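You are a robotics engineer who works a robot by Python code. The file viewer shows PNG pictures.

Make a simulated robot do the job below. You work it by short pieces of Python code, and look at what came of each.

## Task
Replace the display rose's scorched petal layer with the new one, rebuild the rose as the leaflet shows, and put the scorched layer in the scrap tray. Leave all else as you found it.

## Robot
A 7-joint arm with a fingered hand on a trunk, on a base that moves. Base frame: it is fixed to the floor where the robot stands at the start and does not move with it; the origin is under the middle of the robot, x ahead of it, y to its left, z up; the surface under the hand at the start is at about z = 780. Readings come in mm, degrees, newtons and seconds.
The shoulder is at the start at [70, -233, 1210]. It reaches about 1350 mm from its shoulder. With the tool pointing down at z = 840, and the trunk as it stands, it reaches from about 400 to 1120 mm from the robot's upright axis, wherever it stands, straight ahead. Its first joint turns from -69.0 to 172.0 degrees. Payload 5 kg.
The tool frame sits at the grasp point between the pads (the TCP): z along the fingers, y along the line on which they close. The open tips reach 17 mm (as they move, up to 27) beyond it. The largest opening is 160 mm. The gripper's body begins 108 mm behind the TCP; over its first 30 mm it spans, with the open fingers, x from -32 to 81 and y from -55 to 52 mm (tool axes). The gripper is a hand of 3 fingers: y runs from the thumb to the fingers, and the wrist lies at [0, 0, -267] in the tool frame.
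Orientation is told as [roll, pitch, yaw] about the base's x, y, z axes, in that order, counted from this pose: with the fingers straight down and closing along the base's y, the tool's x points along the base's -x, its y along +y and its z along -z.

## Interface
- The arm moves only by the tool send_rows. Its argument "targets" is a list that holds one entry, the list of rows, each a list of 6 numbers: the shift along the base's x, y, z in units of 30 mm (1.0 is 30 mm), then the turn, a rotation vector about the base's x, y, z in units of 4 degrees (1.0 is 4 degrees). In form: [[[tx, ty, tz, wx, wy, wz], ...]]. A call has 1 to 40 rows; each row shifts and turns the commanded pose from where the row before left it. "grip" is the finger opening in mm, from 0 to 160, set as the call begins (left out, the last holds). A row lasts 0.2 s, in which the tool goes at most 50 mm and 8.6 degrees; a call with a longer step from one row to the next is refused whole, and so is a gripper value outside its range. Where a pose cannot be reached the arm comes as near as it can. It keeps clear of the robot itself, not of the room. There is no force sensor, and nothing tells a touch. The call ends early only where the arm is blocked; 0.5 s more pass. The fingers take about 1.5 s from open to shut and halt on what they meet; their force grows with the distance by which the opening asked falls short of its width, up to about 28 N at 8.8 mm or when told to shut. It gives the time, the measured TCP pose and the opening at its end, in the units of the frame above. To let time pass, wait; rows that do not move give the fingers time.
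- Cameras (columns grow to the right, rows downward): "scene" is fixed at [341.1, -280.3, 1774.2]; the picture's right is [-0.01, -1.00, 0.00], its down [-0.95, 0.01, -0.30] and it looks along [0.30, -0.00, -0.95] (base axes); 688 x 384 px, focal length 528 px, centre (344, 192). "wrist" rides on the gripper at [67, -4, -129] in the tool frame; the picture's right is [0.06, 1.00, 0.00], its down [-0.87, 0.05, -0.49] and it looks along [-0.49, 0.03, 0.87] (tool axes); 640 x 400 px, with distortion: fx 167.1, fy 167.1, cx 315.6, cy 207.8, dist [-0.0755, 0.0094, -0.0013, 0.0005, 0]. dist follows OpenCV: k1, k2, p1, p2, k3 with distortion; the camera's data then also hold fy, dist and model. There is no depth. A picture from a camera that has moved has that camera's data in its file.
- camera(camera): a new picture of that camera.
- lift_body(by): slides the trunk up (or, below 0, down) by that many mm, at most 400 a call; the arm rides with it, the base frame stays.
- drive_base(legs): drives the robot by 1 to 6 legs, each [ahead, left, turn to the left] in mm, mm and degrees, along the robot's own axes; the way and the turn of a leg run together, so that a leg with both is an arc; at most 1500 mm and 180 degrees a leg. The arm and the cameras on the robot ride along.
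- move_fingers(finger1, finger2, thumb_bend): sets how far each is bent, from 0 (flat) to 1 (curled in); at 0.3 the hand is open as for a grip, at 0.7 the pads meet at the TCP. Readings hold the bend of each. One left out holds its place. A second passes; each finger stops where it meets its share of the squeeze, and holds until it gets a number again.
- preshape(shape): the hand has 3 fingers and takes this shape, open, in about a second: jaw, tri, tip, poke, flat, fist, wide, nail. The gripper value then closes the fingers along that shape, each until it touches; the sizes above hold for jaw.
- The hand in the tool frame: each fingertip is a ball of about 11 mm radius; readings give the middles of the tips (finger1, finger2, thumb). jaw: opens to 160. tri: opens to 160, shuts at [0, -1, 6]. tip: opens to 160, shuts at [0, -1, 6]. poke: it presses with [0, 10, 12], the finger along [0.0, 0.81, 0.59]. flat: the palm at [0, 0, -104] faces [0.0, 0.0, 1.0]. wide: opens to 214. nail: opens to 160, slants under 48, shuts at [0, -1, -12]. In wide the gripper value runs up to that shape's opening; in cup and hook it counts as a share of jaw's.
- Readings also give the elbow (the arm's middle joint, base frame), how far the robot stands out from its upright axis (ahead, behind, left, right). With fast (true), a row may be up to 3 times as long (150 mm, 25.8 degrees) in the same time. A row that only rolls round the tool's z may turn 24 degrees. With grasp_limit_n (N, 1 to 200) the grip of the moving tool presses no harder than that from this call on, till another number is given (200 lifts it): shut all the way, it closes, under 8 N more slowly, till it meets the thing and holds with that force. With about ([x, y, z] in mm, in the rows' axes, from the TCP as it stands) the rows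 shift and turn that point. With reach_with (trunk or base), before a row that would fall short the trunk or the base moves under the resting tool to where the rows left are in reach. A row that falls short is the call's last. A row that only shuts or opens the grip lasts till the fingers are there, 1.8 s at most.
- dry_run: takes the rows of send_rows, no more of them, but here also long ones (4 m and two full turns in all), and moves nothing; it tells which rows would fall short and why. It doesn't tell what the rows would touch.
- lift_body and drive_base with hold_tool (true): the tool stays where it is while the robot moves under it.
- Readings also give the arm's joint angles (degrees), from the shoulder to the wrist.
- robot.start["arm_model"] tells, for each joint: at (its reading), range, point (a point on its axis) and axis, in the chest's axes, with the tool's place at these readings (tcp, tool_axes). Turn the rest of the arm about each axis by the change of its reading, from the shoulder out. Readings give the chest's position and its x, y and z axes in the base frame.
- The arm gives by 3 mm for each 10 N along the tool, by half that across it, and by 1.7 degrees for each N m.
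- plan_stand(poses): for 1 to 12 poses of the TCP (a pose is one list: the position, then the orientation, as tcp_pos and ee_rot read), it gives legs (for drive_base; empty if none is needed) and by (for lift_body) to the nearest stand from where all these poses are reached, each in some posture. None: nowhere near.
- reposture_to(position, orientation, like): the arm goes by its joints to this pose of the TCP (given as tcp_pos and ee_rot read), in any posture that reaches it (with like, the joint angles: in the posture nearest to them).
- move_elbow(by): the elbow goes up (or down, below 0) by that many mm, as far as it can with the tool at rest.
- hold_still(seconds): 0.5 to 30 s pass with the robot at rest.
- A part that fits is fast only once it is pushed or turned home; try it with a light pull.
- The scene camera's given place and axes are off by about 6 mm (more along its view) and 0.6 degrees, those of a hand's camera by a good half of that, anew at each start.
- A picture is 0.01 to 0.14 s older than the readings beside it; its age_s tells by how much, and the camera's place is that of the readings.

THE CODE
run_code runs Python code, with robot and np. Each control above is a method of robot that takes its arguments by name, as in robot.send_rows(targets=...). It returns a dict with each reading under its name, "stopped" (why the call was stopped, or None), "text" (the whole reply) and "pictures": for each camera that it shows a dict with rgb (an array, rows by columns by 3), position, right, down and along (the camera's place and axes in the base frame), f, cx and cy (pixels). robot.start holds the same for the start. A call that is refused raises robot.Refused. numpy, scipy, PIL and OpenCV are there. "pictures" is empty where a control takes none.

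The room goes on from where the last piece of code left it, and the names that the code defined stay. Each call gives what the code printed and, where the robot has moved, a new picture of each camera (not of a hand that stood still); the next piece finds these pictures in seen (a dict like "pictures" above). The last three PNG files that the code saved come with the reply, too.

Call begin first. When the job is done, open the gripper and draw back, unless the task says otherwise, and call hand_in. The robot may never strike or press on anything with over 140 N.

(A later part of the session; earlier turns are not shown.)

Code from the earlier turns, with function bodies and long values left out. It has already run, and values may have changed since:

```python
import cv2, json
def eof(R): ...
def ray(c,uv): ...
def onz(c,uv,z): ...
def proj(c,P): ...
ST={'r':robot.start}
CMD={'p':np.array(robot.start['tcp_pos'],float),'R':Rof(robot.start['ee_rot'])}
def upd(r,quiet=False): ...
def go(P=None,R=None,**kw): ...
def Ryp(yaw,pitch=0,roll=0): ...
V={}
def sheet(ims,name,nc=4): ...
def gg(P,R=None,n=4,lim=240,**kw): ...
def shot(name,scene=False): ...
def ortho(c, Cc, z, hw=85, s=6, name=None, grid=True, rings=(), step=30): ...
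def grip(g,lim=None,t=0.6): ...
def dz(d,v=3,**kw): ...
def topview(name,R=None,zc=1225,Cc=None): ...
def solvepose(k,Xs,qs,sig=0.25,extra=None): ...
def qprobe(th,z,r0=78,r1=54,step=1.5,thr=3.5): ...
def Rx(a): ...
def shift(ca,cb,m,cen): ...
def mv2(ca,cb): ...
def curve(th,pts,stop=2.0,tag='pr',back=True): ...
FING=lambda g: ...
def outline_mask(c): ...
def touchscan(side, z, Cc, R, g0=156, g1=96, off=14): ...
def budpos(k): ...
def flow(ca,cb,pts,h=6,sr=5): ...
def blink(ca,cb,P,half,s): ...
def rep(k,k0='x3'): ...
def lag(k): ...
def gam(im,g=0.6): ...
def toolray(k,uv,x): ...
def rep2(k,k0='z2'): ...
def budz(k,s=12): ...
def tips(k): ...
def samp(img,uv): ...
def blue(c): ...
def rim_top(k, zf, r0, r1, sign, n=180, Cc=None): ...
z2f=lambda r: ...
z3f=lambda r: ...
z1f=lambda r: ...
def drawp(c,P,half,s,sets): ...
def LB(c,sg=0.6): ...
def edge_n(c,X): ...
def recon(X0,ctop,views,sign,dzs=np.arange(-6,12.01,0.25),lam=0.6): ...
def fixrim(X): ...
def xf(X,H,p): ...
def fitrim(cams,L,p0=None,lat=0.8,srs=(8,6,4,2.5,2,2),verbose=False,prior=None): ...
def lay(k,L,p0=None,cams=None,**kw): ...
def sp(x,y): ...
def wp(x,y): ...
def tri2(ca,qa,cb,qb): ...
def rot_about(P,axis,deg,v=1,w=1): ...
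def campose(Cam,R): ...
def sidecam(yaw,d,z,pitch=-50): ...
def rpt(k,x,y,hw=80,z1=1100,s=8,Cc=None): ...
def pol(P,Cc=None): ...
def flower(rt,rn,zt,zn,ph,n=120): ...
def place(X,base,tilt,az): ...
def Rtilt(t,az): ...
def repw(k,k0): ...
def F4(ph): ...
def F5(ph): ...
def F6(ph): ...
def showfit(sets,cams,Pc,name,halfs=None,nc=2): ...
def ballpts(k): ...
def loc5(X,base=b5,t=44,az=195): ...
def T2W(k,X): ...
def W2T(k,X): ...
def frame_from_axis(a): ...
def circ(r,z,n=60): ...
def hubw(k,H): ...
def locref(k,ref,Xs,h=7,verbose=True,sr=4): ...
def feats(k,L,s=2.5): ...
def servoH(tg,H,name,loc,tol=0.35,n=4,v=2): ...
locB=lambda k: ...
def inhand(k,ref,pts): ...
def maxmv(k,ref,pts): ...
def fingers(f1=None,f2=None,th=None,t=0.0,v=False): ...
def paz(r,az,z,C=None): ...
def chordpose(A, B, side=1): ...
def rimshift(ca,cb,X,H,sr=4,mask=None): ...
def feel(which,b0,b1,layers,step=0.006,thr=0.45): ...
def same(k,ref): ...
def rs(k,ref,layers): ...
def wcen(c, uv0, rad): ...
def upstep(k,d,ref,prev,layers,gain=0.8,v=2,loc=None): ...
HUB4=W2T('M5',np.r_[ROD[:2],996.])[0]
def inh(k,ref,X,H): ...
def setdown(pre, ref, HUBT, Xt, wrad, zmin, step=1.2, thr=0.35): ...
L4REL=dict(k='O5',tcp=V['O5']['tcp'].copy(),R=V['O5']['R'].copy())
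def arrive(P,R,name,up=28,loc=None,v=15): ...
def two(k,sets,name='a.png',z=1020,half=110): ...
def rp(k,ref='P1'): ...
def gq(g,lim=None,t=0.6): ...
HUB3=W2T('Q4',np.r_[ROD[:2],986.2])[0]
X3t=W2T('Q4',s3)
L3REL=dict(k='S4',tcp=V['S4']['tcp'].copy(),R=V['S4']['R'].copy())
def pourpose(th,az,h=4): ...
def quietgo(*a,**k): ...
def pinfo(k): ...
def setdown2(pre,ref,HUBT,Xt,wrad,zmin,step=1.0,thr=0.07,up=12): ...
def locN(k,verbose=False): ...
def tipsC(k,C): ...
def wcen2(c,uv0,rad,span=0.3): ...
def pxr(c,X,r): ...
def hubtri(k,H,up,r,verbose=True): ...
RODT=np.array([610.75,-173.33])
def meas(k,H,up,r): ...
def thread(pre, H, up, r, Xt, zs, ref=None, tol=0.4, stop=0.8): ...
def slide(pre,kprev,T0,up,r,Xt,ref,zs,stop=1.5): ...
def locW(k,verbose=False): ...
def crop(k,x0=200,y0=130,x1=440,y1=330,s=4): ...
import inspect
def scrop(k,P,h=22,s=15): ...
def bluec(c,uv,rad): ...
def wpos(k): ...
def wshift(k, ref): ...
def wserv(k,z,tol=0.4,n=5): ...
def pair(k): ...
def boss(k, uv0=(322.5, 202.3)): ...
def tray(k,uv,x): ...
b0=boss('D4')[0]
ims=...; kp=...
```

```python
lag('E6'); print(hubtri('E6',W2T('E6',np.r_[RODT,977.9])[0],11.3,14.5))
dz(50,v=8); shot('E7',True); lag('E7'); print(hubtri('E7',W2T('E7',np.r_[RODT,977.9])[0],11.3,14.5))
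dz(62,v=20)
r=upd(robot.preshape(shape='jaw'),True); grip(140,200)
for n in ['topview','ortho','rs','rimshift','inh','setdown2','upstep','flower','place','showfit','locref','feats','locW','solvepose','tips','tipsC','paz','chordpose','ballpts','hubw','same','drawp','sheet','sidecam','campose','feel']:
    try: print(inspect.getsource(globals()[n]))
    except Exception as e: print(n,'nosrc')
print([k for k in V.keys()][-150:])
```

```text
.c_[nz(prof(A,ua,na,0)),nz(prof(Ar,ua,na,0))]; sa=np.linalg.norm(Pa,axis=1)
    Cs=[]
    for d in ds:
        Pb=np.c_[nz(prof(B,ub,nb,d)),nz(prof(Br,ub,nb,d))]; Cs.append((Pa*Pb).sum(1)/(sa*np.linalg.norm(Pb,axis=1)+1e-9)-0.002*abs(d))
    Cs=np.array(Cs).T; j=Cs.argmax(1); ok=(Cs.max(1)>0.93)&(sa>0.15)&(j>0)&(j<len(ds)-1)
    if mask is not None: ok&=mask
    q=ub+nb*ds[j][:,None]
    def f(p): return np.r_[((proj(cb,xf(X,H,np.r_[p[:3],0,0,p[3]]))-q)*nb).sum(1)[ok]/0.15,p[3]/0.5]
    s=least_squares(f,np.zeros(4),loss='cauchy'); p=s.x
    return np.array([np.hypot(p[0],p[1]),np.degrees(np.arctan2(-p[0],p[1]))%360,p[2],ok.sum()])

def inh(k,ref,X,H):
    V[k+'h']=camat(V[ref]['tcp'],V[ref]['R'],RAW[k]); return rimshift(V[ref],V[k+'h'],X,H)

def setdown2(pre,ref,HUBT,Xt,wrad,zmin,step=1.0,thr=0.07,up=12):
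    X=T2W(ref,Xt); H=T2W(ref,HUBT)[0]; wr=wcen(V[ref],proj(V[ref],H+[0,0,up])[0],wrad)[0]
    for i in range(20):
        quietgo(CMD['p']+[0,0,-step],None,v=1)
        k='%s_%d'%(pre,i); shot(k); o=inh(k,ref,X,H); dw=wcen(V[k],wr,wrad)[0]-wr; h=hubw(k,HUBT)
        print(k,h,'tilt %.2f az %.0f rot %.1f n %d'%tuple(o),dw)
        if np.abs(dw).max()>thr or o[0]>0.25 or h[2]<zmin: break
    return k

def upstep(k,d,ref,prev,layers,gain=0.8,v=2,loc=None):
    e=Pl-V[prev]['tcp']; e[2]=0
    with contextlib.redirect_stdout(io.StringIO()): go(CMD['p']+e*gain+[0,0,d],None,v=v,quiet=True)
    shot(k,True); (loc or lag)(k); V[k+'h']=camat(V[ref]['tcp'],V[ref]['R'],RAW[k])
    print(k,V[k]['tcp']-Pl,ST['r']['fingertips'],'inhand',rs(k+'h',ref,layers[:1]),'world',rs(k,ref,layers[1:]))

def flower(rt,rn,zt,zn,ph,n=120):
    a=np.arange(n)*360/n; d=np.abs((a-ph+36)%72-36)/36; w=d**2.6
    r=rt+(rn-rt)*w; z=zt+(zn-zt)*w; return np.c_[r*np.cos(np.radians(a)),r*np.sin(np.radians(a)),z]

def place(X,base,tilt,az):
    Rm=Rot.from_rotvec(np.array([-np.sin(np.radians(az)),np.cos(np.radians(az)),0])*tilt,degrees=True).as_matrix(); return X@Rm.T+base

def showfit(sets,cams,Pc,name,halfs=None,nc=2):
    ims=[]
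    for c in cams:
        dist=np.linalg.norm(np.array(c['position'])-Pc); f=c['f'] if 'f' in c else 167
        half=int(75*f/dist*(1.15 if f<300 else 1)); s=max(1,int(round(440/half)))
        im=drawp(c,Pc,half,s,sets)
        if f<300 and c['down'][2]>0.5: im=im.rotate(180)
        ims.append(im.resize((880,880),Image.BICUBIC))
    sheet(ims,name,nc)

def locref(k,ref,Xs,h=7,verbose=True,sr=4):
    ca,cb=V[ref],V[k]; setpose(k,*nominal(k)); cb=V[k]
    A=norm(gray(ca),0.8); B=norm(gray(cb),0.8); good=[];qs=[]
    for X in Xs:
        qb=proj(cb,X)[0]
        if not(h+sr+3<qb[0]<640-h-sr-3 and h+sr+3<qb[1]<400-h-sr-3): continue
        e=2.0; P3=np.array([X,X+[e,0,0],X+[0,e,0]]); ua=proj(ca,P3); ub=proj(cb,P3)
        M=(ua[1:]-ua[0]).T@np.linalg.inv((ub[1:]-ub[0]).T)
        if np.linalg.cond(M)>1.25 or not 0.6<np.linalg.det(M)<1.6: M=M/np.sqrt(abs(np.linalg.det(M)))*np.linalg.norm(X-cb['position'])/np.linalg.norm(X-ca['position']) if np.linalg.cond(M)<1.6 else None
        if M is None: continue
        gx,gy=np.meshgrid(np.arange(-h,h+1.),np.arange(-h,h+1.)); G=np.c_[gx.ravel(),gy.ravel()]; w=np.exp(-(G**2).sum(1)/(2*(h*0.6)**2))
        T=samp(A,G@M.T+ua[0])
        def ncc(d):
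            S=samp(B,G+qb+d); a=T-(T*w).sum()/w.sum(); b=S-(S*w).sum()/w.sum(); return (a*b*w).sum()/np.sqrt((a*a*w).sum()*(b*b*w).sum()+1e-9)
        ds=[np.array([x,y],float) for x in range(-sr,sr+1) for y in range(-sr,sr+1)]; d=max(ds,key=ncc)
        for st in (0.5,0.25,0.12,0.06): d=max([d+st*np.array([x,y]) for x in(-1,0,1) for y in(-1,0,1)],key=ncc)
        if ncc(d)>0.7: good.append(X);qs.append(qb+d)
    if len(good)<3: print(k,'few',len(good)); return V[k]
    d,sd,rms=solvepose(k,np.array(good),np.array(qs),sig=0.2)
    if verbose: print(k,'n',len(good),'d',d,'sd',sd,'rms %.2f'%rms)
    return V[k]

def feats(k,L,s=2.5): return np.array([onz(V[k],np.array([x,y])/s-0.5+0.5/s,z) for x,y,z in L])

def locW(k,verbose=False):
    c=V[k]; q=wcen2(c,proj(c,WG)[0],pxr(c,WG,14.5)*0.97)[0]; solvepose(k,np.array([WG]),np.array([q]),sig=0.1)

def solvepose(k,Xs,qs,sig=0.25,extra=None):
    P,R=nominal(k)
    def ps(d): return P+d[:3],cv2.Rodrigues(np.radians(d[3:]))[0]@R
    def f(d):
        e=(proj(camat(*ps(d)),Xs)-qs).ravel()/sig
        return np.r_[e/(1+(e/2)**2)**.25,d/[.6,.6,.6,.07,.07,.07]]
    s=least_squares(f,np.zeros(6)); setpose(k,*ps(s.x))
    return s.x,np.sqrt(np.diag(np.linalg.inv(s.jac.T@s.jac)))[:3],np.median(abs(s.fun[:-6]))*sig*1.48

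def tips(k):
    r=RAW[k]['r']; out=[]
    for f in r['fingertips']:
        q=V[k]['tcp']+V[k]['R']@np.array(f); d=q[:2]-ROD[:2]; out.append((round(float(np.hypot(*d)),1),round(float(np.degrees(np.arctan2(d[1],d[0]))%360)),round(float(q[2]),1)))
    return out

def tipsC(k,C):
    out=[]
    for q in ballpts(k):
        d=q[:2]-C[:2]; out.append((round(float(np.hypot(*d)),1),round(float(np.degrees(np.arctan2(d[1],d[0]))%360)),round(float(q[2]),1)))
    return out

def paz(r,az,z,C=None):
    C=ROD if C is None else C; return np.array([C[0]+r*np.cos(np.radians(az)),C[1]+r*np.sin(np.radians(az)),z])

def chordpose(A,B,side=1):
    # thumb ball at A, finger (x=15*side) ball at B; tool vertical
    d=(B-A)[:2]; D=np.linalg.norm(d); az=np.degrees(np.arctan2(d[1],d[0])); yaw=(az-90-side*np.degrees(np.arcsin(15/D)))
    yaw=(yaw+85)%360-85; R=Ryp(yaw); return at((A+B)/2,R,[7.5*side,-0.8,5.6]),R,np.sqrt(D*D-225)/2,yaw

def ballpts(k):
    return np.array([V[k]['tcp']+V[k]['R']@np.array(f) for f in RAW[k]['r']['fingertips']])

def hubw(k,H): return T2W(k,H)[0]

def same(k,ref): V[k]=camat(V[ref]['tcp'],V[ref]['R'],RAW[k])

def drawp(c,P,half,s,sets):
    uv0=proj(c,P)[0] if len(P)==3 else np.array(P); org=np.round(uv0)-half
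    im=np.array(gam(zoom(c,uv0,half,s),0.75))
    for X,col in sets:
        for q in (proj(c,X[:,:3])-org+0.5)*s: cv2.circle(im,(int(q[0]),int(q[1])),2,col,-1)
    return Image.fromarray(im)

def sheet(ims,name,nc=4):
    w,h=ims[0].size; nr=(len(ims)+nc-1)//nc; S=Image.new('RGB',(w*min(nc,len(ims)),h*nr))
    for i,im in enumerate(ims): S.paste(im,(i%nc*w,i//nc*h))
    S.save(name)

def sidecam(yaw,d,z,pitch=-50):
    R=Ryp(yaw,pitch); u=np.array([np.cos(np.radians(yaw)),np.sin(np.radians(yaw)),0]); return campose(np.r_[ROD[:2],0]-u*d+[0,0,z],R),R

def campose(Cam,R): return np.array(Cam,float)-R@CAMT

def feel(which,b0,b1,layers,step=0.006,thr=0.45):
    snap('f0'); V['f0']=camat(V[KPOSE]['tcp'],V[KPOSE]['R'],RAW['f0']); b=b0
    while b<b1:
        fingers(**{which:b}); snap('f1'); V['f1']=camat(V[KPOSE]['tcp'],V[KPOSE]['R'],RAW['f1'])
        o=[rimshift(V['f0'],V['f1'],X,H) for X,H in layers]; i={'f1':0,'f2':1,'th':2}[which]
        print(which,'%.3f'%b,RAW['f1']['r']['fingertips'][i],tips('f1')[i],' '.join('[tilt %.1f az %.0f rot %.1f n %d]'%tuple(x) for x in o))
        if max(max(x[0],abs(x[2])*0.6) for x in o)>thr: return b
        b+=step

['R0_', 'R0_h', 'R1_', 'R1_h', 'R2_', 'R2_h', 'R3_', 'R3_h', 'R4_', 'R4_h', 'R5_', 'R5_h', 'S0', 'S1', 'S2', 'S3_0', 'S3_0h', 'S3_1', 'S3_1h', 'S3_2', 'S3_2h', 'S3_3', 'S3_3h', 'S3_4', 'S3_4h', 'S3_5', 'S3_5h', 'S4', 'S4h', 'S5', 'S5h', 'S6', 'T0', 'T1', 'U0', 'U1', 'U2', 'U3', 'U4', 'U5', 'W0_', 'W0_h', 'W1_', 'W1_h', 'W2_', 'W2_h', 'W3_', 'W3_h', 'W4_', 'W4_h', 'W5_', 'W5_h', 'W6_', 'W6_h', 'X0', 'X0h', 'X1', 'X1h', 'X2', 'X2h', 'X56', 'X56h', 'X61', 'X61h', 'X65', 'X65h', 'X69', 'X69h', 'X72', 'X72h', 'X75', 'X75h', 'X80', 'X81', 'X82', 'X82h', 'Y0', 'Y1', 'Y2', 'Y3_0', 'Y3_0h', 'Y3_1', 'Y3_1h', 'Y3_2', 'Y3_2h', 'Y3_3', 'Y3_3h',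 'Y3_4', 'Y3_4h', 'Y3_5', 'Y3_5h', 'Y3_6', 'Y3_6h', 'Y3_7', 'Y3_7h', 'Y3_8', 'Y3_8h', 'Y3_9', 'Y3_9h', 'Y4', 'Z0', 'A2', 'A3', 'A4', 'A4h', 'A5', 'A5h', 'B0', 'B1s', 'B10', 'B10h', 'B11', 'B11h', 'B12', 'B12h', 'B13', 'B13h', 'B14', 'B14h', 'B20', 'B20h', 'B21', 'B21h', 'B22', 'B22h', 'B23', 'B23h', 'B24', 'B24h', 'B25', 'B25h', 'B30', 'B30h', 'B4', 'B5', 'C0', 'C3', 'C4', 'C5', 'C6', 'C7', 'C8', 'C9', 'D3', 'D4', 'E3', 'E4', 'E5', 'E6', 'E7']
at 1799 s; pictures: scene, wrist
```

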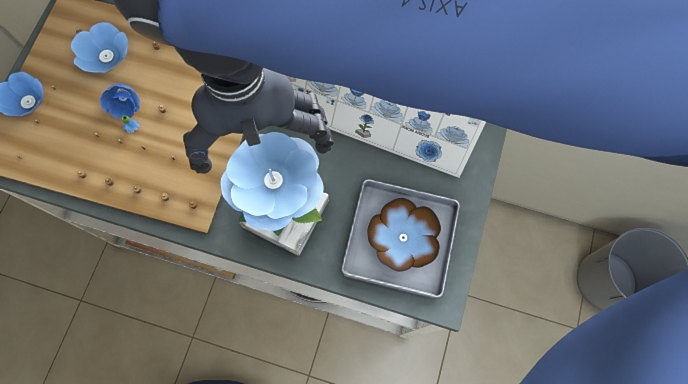

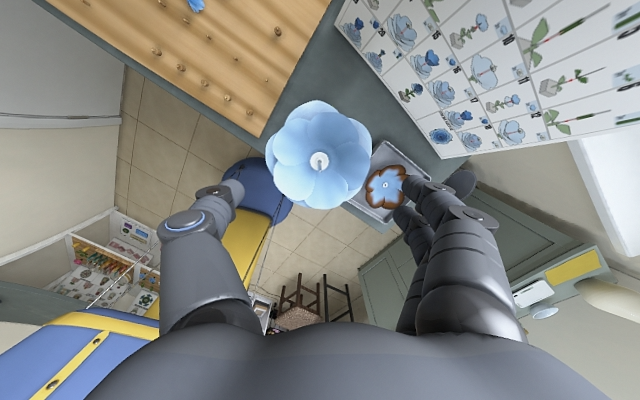

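```python
for k in ('E6','E7'): hubtri(k,W2T(k,np.r_[RODT,977.9])[0],11.3,14.5)
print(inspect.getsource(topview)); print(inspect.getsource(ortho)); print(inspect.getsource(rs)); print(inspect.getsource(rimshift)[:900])
print(L3REL,HUB3,X3t.shape,L4REL,HUB4)
shot('E8',True); lag('E8')
print(ST['r']['tcp_pos'],CMD['p'])
```

```text
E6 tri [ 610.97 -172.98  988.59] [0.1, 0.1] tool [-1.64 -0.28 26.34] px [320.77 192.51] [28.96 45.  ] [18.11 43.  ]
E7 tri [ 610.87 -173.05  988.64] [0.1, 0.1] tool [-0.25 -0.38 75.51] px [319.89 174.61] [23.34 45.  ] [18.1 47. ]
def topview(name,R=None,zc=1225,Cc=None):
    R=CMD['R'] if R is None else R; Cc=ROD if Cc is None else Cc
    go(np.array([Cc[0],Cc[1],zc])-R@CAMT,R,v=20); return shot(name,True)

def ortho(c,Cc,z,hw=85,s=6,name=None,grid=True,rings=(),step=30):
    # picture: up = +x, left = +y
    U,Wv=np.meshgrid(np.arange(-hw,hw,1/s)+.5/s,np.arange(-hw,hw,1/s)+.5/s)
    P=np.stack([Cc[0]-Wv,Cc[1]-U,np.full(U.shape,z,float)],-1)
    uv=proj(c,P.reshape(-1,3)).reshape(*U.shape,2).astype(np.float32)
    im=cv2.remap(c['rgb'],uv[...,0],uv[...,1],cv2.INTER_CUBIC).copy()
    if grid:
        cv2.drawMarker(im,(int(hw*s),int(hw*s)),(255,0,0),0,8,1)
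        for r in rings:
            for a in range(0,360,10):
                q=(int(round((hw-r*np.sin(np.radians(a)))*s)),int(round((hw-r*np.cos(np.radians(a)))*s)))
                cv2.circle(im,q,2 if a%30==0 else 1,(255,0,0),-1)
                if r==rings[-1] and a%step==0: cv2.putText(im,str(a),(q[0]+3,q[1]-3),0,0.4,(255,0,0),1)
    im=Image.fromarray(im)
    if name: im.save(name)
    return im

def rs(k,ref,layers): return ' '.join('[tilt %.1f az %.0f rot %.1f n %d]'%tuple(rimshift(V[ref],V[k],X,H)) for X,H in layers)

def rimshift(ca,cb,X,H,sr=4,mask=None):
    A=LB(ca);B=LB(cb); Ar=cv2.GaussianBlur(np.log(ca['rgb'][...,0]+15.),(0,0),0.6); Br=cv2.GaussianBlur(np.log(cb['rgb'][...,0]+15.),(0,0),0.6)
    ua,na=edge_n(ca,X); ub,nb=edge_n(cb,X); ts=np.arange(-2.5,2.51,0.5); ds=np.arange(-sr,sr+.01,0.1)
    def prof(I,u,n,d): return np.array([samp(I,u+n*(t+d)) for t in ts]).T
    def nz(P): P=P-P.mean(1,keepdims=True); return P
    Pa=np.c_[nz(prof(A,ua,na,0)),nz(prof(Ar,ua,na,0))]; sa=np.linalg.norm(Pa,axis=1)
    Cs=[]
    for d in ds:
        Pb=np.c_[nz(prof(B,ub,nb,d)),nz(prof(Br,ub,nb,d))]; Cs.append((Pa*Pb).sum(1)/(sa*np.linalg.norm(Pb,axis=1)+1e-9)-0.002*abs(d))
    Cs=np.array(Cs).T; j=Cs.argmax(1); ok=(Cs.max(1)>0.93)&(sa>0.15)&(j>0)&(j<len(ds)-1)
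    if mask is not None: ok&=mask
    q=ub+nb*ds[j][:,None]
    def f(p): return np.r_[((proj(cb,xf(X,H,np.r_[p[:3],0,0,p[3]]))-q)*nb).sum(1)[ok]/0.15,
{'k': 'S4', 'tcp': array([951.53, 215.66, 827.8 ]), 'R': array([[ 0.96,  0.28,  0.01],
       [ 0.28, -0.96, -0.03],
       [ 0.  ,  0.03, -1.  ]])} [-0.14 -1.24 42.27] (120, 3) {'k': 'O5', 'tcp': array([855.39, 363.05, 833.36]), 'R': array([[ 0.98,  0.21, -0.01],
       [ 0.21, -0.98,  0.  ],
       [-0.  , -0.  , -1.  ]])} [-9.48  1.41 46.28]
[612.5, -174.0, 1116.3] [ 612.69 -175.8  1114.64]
at 1800 s; pictures: scene, wrist
```

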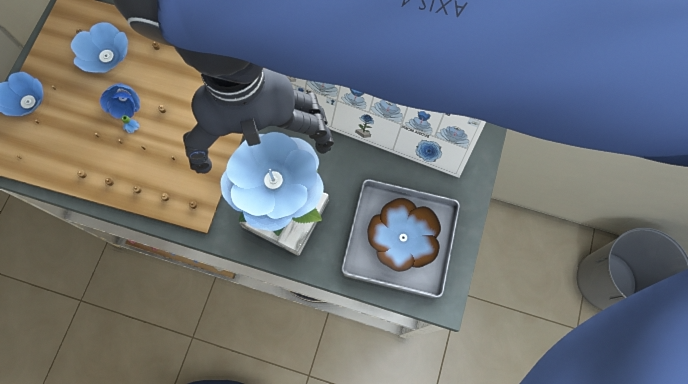

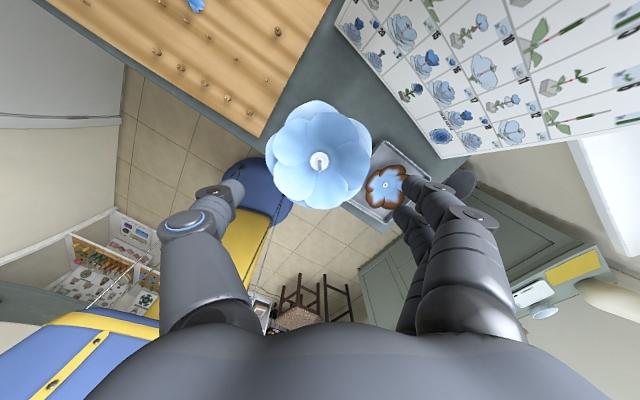

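```python
R3=Ryp(195.5)@Rx(-1.65)
gg(np.r_[760,50,1120],R3,n=2,v=30)
gg(np.r_[951,213,1000],R3,n=3,v=30)
go(np.r_[951,213,880],R3,v=20)
shot('F0',True)
c=V['F0']; W3=np.array([951,213,798.5]); q=wcen2(c,proj(c,W3)[0],pxr(c,W3,14.5)*0.97); W3=onz(c,q[0],798.5); print(q,W3)
print([k for k in V if k.startswith('S')], W2T('S3_5',onz(V['S3_5'],wcen2(V['S3_5'],proj(V['S3_5'],hubw('S3_5',HUB3)+[0,0,11.5])[0],13)[0],798.5)), hubw('S3_5',HUB3))
H3=W3-[0,0,11.5]
X=flower(59.5,52,46,37,105+36)+H3
drawp(c,H3+[0,0,30],100,5,[(X,(255,0,0))]).save('a.png')
```

```text
ERR [-1.45  2.3  -0.32]
t 1803.1 tcp [759.2, 51.1, 1120.5] rot [1.7, -0.7, -164.6] open 139.1 stop None J [115.7, 20.1, -117.7, 101.9, -69.3, 19.3, -116.4]
[563, 514, 456, 413, 288]
  ERR [ 0.4  3.3 -0.1]
t 1807.2 tcp [951.4, 216.3, 999.9] rot [1.7, -0.8, -164.6] open 139.1 stop None J [100.9, -7.0, -126.1, 52.6, -67.1, 29.7, -133.6]
[468, 477, 580, 558, 521]
t 1809.5 tcp [951.9, 214.2, 883.5] rot [1.7, -0.4, -164.6] open 139.1 stop None J [90.8, -8.6, -126.3, 45.4, -64.3, 24.0, -136.3]
  ERR [0.9 1.2 3.5]
(array([319.94, 169.61]), array([21.65, 48.  ])) [951.64 212.22 798.5 ]
['S0', 'S1', 'S2', 'S3_0', 'S3_0h', 'S3_1', 'S3_1h', 'S3_2', 'S3_2h', 'S3_3', 'S3_3h', 'S3_4', 'S3_4h', 'S3_5', 'S3_5h', 'S4', 'S4h', 'S5', 'S5h', 'S6'] [[-0.34  1.53 29.37]] [951.44 215.41 785.52]
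at 1810 s; pictures: scene, wrist, a.png
```

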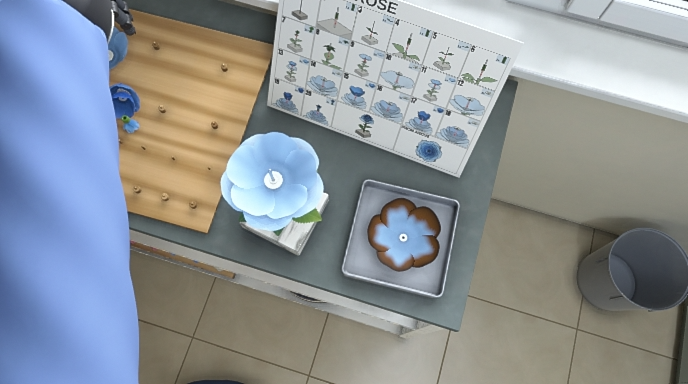

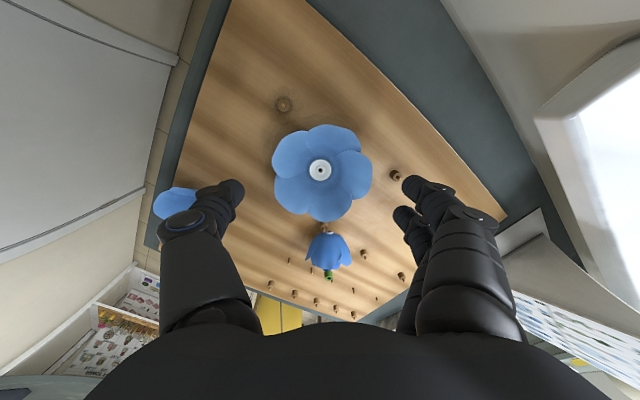

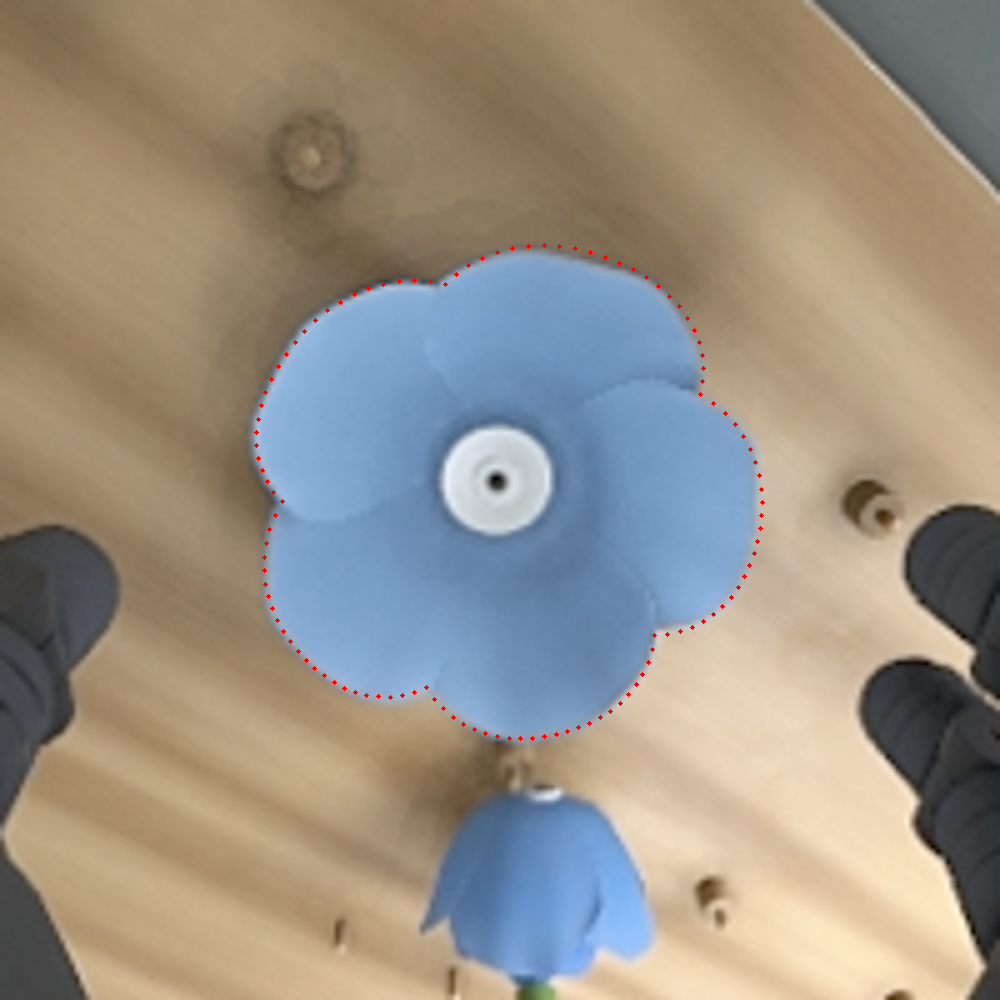

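```python
R3=Ryp(195.3)@Rx(-1.65)
CMD['p']=CMD['p']+[0.8,1.5,2.5]
grip(130)
go(np.r_[951.7,212.4,845],R3,v=8)
def locWx(k,Wp):
    c=V[k]; q=wcen2(c,proj(c,Wp)[0],pxr(c,Wp,14.5)*0.97)[0]; solvepose(k,np.array([Wp]),np.array([q]),sig=0.1)
c=V['S3_5']; q5=wcen2(c,proj(c,hubw('S3_5',HUB3)+[0,0,11.5])[0],13); print(q5)
go(np.r_[951.7,212.4,828.3],R3,v=4)
shot('F1'); c=V['F1']; q=wcen2(c,proj(c,W3)[0],pxr(c,W3,14.5)*0.97); print(q,c['tcp'],eof(c['R']),onz(c,q[0],798.5))
sheet([crop(k,210,100,440,300,3) for k in ('S3_5','F1')],'a.png',2)
```

```text
grip 130 -> 128.9 [0.38, 0.37, 0.38] [[16.0, 74.6, 6.2], [-15.6, 75.9, 6.6], [0.2, -76.8, 5.0]] [951.9, 214.1, 883.5] [1.7, -0.4, -164.7]
t 1813.4 tcp [951.8, 213.3, 843.9] rot [1.7, -0.5, -164.4] open 128.9 stop None J [87.8, -9.7, -128.0, 42.2, -62.7, 24.0, -137.1]
(array([322.25, 185.58]), array([27.46, 48.  ]))
t 1814.7 tcp [950.2, 212.8, 827.3] rot [1.9, -0.5, -164.5] open 128.9 stop None J [86.6, -10.2, -128.6, 41.0, -61.9, 23.9, -137.2]
(array([321.45, 184.42]), array([27.64, 48.  ])) [950.28 213.86 827.05] [   1.81   -0.42 -164.57] [951.62 212.7  798.5 ]
at 1815 s; pictures: scene, wrist, a.png
```

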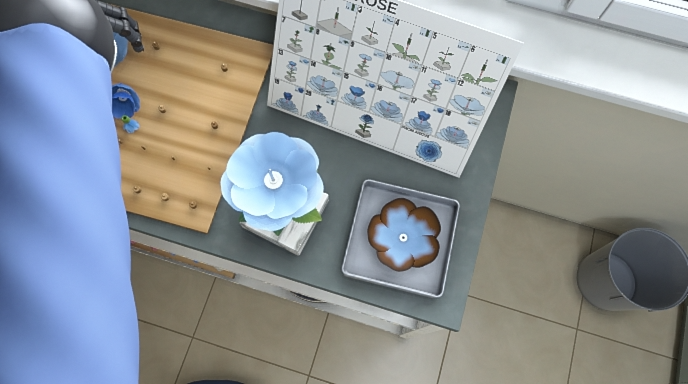

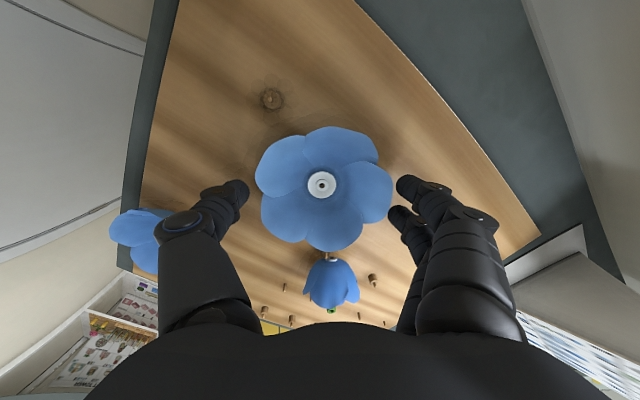

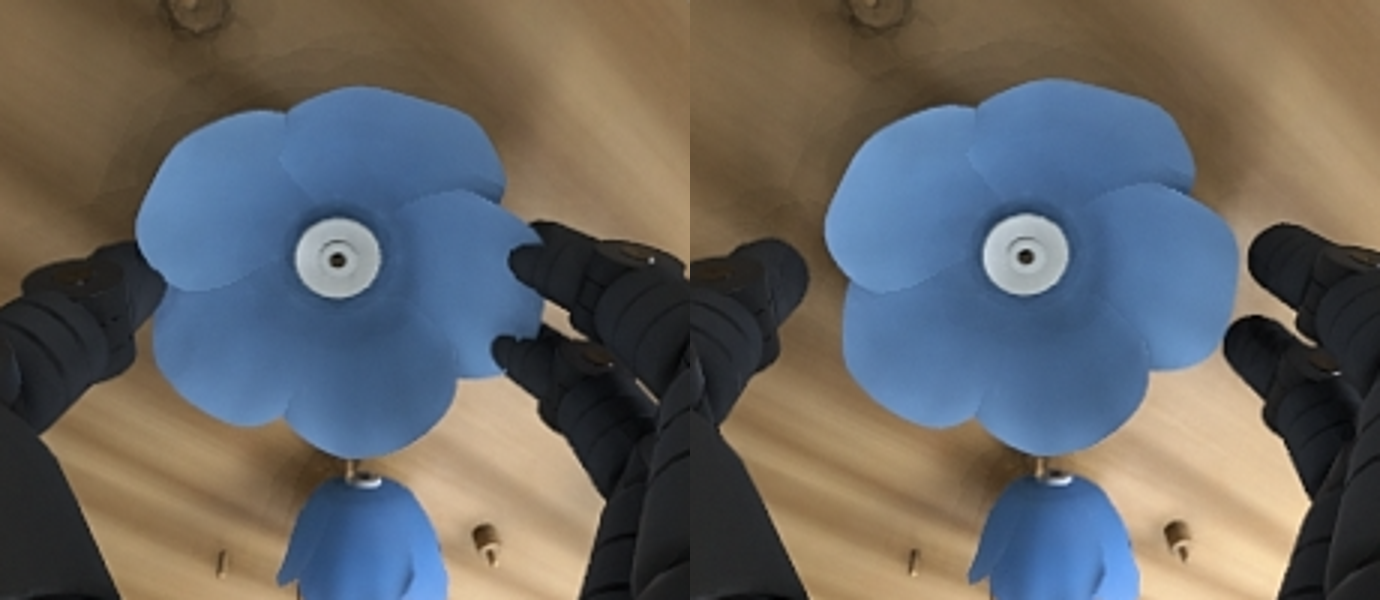

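```python
for i in range(3):
    c=V['F1']; e=onz(c,q[0],798.5)-onz(c,q5[0],798.5); ez=827.7-c['tcp'][2]
    print(e,ez)
    if np.abs(e).max()<0.6 and abs(ez)<0.8: break
    quietgo(CMD['p']+e*0.9+[0,0,ez*0.8],None,v=1.5); shot('F1'); q=wcen2(V['F1'],q[0],13.7)
grip(112,2.5); grip(93,2.5,1.0); shot('F2')
X=flower(59.5,52,46,37,105+36)+H3
same('F2','F1'); print(rs('F2','F1',[(X,H3)]), wcen2(V['F2'],q[0],13.7))
dz(4,v=2); shot('F3'); print(inh('F3','F2',X,H3),wcen2(V['F3'],q[0],13.7),ST['r']['opening'])
sheet([crop(k,210,100,440,300,3) for k in ('S3_5','F2','F3')],'a.png',2)
```

```text
[0.94 1.22 0.  ] 0.6523246996813441
[ 0.43 -0.01  0.  ] 0.12880530870711482
grip 112 -> 111.4 [0.42, 0.42, 0.42] [[14.8, 66.1, 6.4], [-15.2, 66.4, 6.6], [-0.1, -67.9, 4.4]] [952.1, 214.9, 825.8] [1.9, -0.4, -164.5]
grip 93 -> 95.2 [0.47, 0.47, 0.45] [[14.8, 57.6, 5.7], [-14.9, 57.3, 6.2], [-0.2, -62.4, 4.3]] [952.1, 214.9, 825.8] [1.9, -0.4, -164.5]
[tilt 3.9 az 103 rot 0.1 n 92] (array([321.42, 185.69]), array([27.68, 48.  ]))
t 1822.0 tcp [950.4, 213.6, 830.8] rot [1.9, -0.4, -164.6] open 95.2 stop None J [86.9, -10.1, -128.4, 41.4, -62.1, 23.8, -137.0]
  ERR [-2.14  0.11 -2.02]
[  0.01 242.6   -0.01  89.  ] (array([321.42, 185.67]), array([27.7, 48. ])) 95.2
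at 1823 s; pictures: scene, wrist, a.png
```

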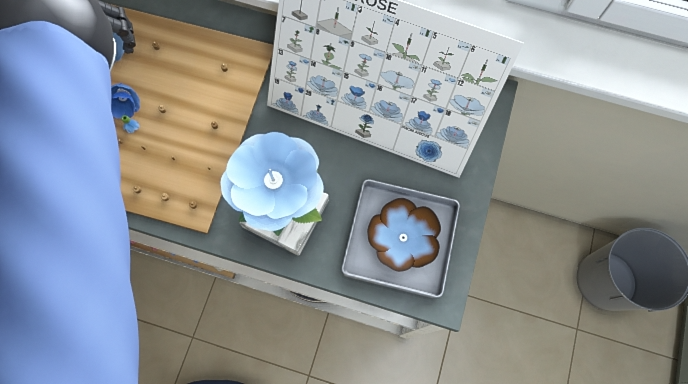

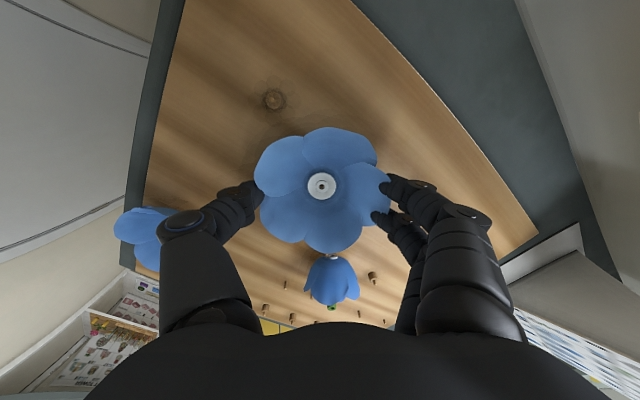

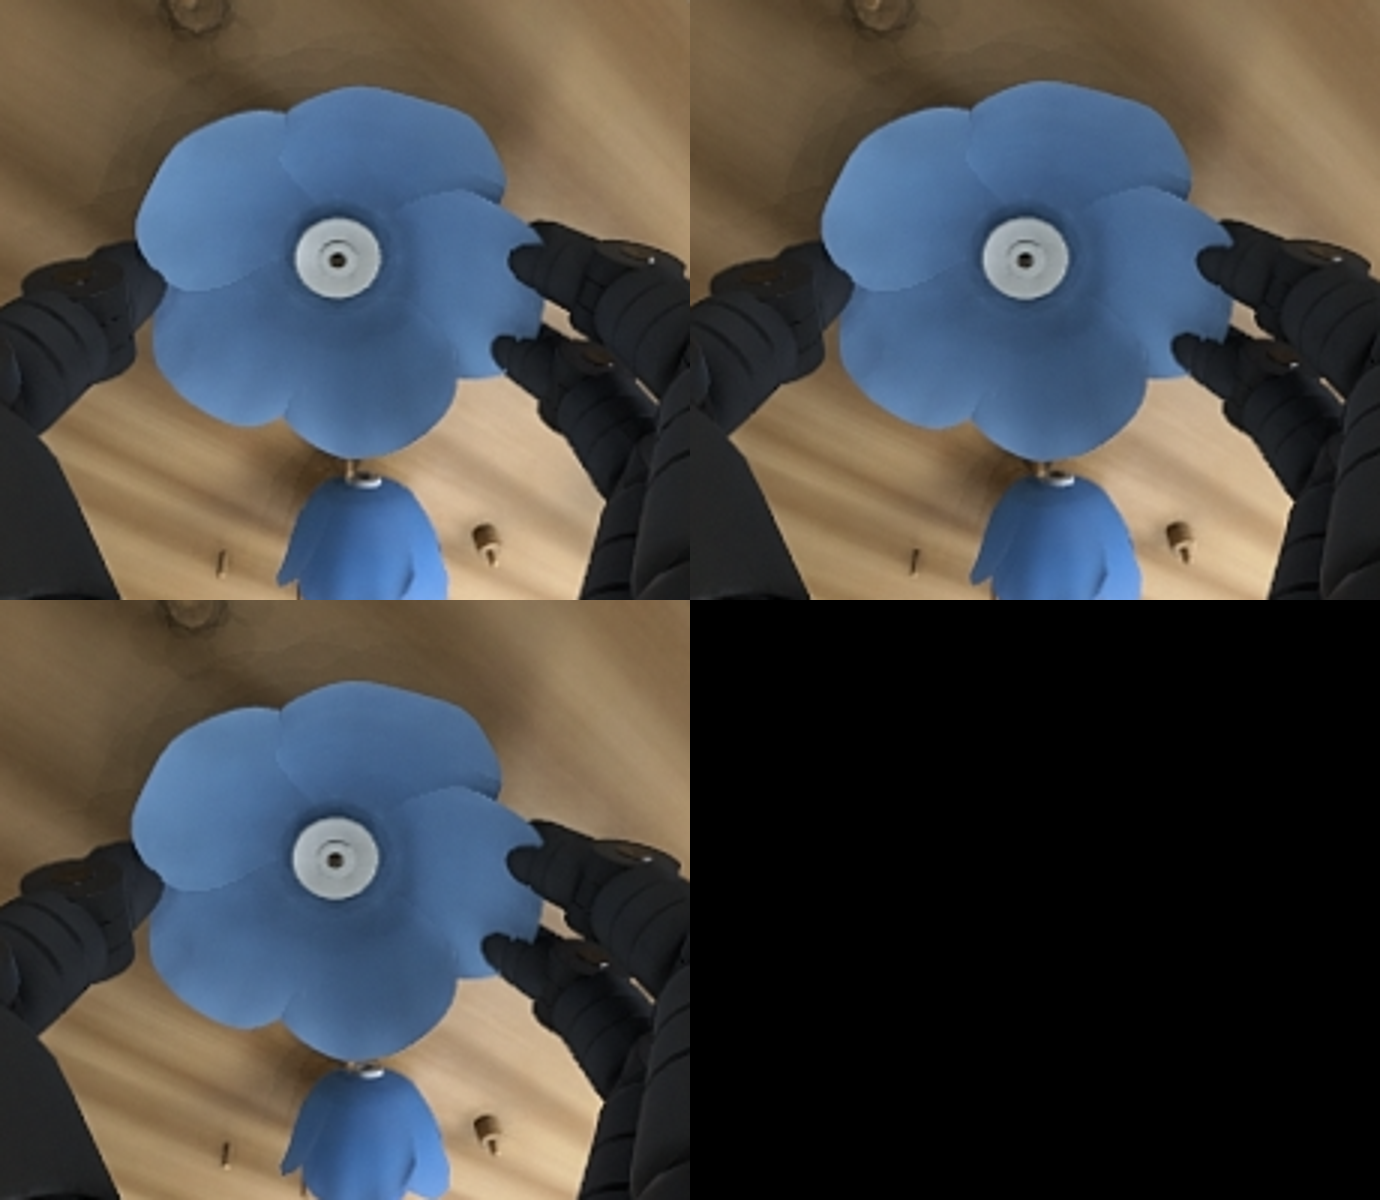

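```python
Xs5=T2W('S3_5',X3t); Hs5=hubw('S3_5',HUB3)
print(inh('F3','S3_5',Xs5,Hs5))
dz(25,v=5); shot('F4'); print(inh('F4','F2',X,H3),wcen2(V['F4'],q[0],13.7),ST['r']['opening'])
gg(np.r_[930,200,1000],None,n=2,v=18)
gg(np.r_[760,50,1130],None,n=3,v=20)
shot('F5'); print(inh('F5','F2',X,H3),wcen2(V['F5'],q[0],13.7),ST['r']['opening'])
R3=Ryp(228.5)@Rx(-1.65)
gg(np.r_[RODT,1130],R3,n=4,v=20,w=4)
go(np.r_[RODT,1095],None,v=8)
shot('F6',True); lag('F6'); print(inh('F6','F2',X,H3),wcen2(V['F6'],q[0],13.7),ST['r']['opening'])
T3=hubtri('F6',HUB3,11.3,14.5)
c4=proj(V['F6'],hubw('F6',T3)+[0,0,20])[0]
two('F6',[(T2W('F6',X3t),(255,0,0))],z=1080)
```

```text
[  1.85  64.65   0.78 106.  ]
t 1824.1 tcp [950.4, 213.4, 856.0] rot [1.9, -0.4, -164.6] open 95.2 stop None J [89.0, -9.2, -127.4, 43.8, -63.1, 23.8, -136.4]
  ERR [-2.14 -0.09 -1.82]
[ 0.08 50.59  0.01 66.  ] (array([321.43, 185.69]), array([27.7, 48. ])) 95.2
  ERR [-2.07 -0.25 -3.61]
  ERR [-2.1 -0.2 -4.2]
t 1827.7 tcp [927.9, 199.8, 995.8] rot [1.8, -0.4, -164.6] open 95.1 stop None J [100.0, -2.6, -121.4, 59.6, -68.3, 23.2, -131.8]
[464, 468, 553, 530, 494]
  ERR [-2.63  1.2  -3.03]
  ERR [-1.17  2.   -2.77]
  ERR [-0.6  1.3 -3.1]
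t 1832.4 tcp [759.4, 51.3, 1126.9] rot [1.8, -0.4, -164.6] open 95.1 stop None J [115.4, 20.5, -116.6, 101.9, -70.4, 19.0, -116.7]
[564, 518, 461, 418, 290]
[ 0.26 72.98 -0.18 30.  ] (array([321.51, 185.57]), array([27.9, 48. ])) 95.1
  ERR [-3.69 -1.37 -0.7 ]
  ERR [-2.48 -0.53 -0.2 ]
  ERR [-2.55 -0.07 -1.8 ]
t 1838.4 tcp [608.2, -173.4, 1128.2] rot [1.8, -0.6, -131.2] open 95.1 stop None J [123.9, 47.3, -122.8, 127.9, -72.8, 11.9, -153.0]
[625, 461, 369, 314, 102]
t 1839.9 tcp [609.9, -175.0, 1093.0] rot [1.8, -0.5, -131.2] open 95.1 stop None J [121.4, 47.3, -123.3, 127.6, -71.8, 9.2, -153.2]
  ERR [-0.85 -1.67 -2.  ]
[ 0.08 37.8  -0.12 33.  ] (array([321.59, 185.66]), array([27.8, 48. ])) 95.1
F6 tri [ 610.06 -173.95 1066.2 ] [0.3, 0.3] tool [ 0.89  0.06 37.71] px [321.6  185.65] [27.8 48. ] [19.78 48.  ]
at 1840 s; pictures: scene, wrist, a.png
```

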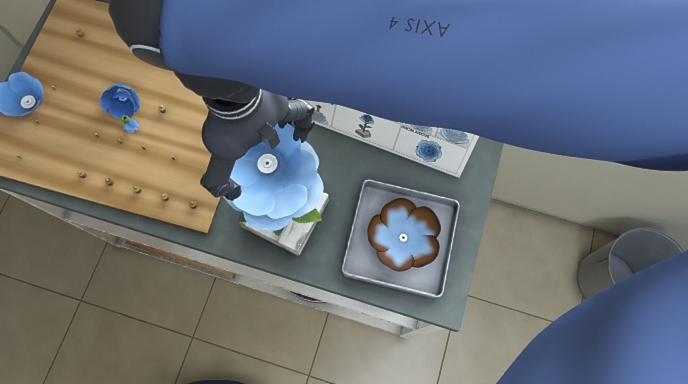

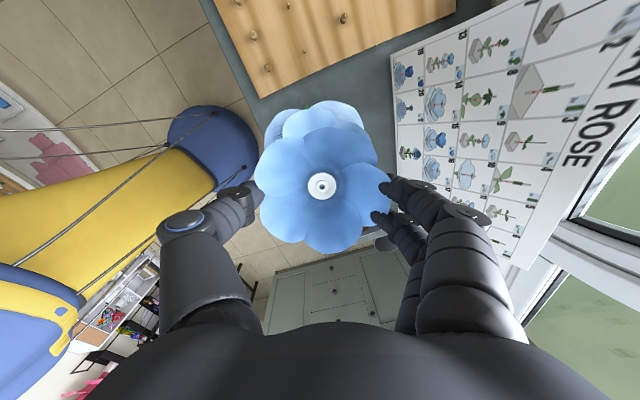

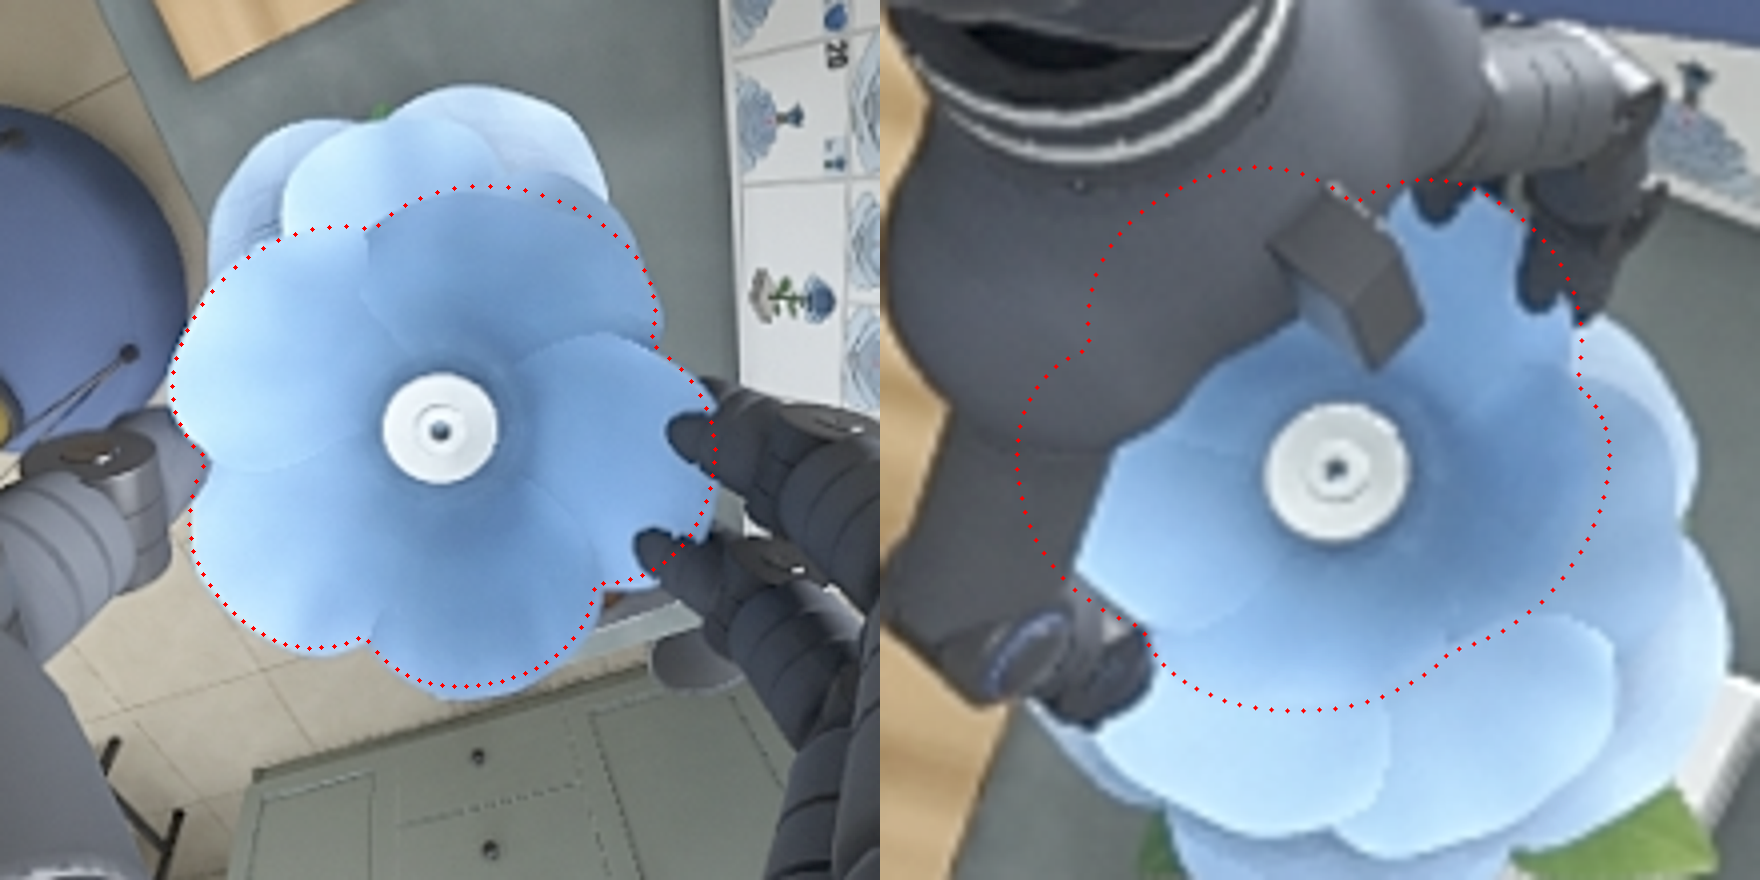

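```python
X3n=X3t+np.array([0,0,-1.8])+np.array([-0.3,-0.3,0])
hb=hubw('F6',T3); Rn=Rtilt(2.3,318)@CMD['R']
Pn=CMD['p']+(CMD['R']-Rn)@T3
print(eof(Rn),Pn-CMD['p'])
go(Pn+[0,0,-10],Rn,v=5,w=2)
k,T0=thread('G1',T3,11.3,14.5,X3n,[1037.5,1035,1033,1031,1029,1026,1023])
two(k,[(T2W(k,X3n),(255,0,0))],z=1040)
```

```text
[  -0.65    0.02 -131.5 ] [ 1.12 -1.01  0.02]
t 1842.2 tcp [610.5, -173.7, 1083.1] rot [-0.3, -0.4, -131.2] open 95.1 stop None J [120.3, 47.8, -123.9, 126.4, -70.2, 9.9, -154.7]
G1s hub [  -0.29   -0.18 1038.1 ] tool [ 0.69  0.59 38.08] it 1
G10 hub [   0.31    0.29 1034.98] moved in hand [ 0.02  0.04 -0.1 ] tilt 0.0 az 350 rot 0.0 n 101 95.1
G11 hub [  -0.58    0.08 1033.8 ] moved in hand [ 0.07  0.03 -0.24] tilt 0.0 az 227 rot 0.0 n 99 95.1
G12 hub [  -0.02    0.07 1030.6 ] moved in hand [0.11 0.03 0.17] tilt 0.1 az 175 rot 0.1 n 96 95.1
G13 hub [   0.28    0.04 1029.29] moved in hand [0.37 0.04 0.03] tilt 0.4 az 175 rot 0.2 n 94 95.0
G14 hub [   0.31    0.07 1026.2 ] moved in hand [ 0.34 -0.09 -0.47] tilt 0.4 az 170 rot 0.2 n 92 95.0
G15 hub [   0.16    0.1  1022.48] moved in hand [-0.23 -0.21 -0.11] tilt 0.4 az 160 rot 0.2 n 85 94.7
at 1852 s; pictures: scene, wrist, a.png
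```

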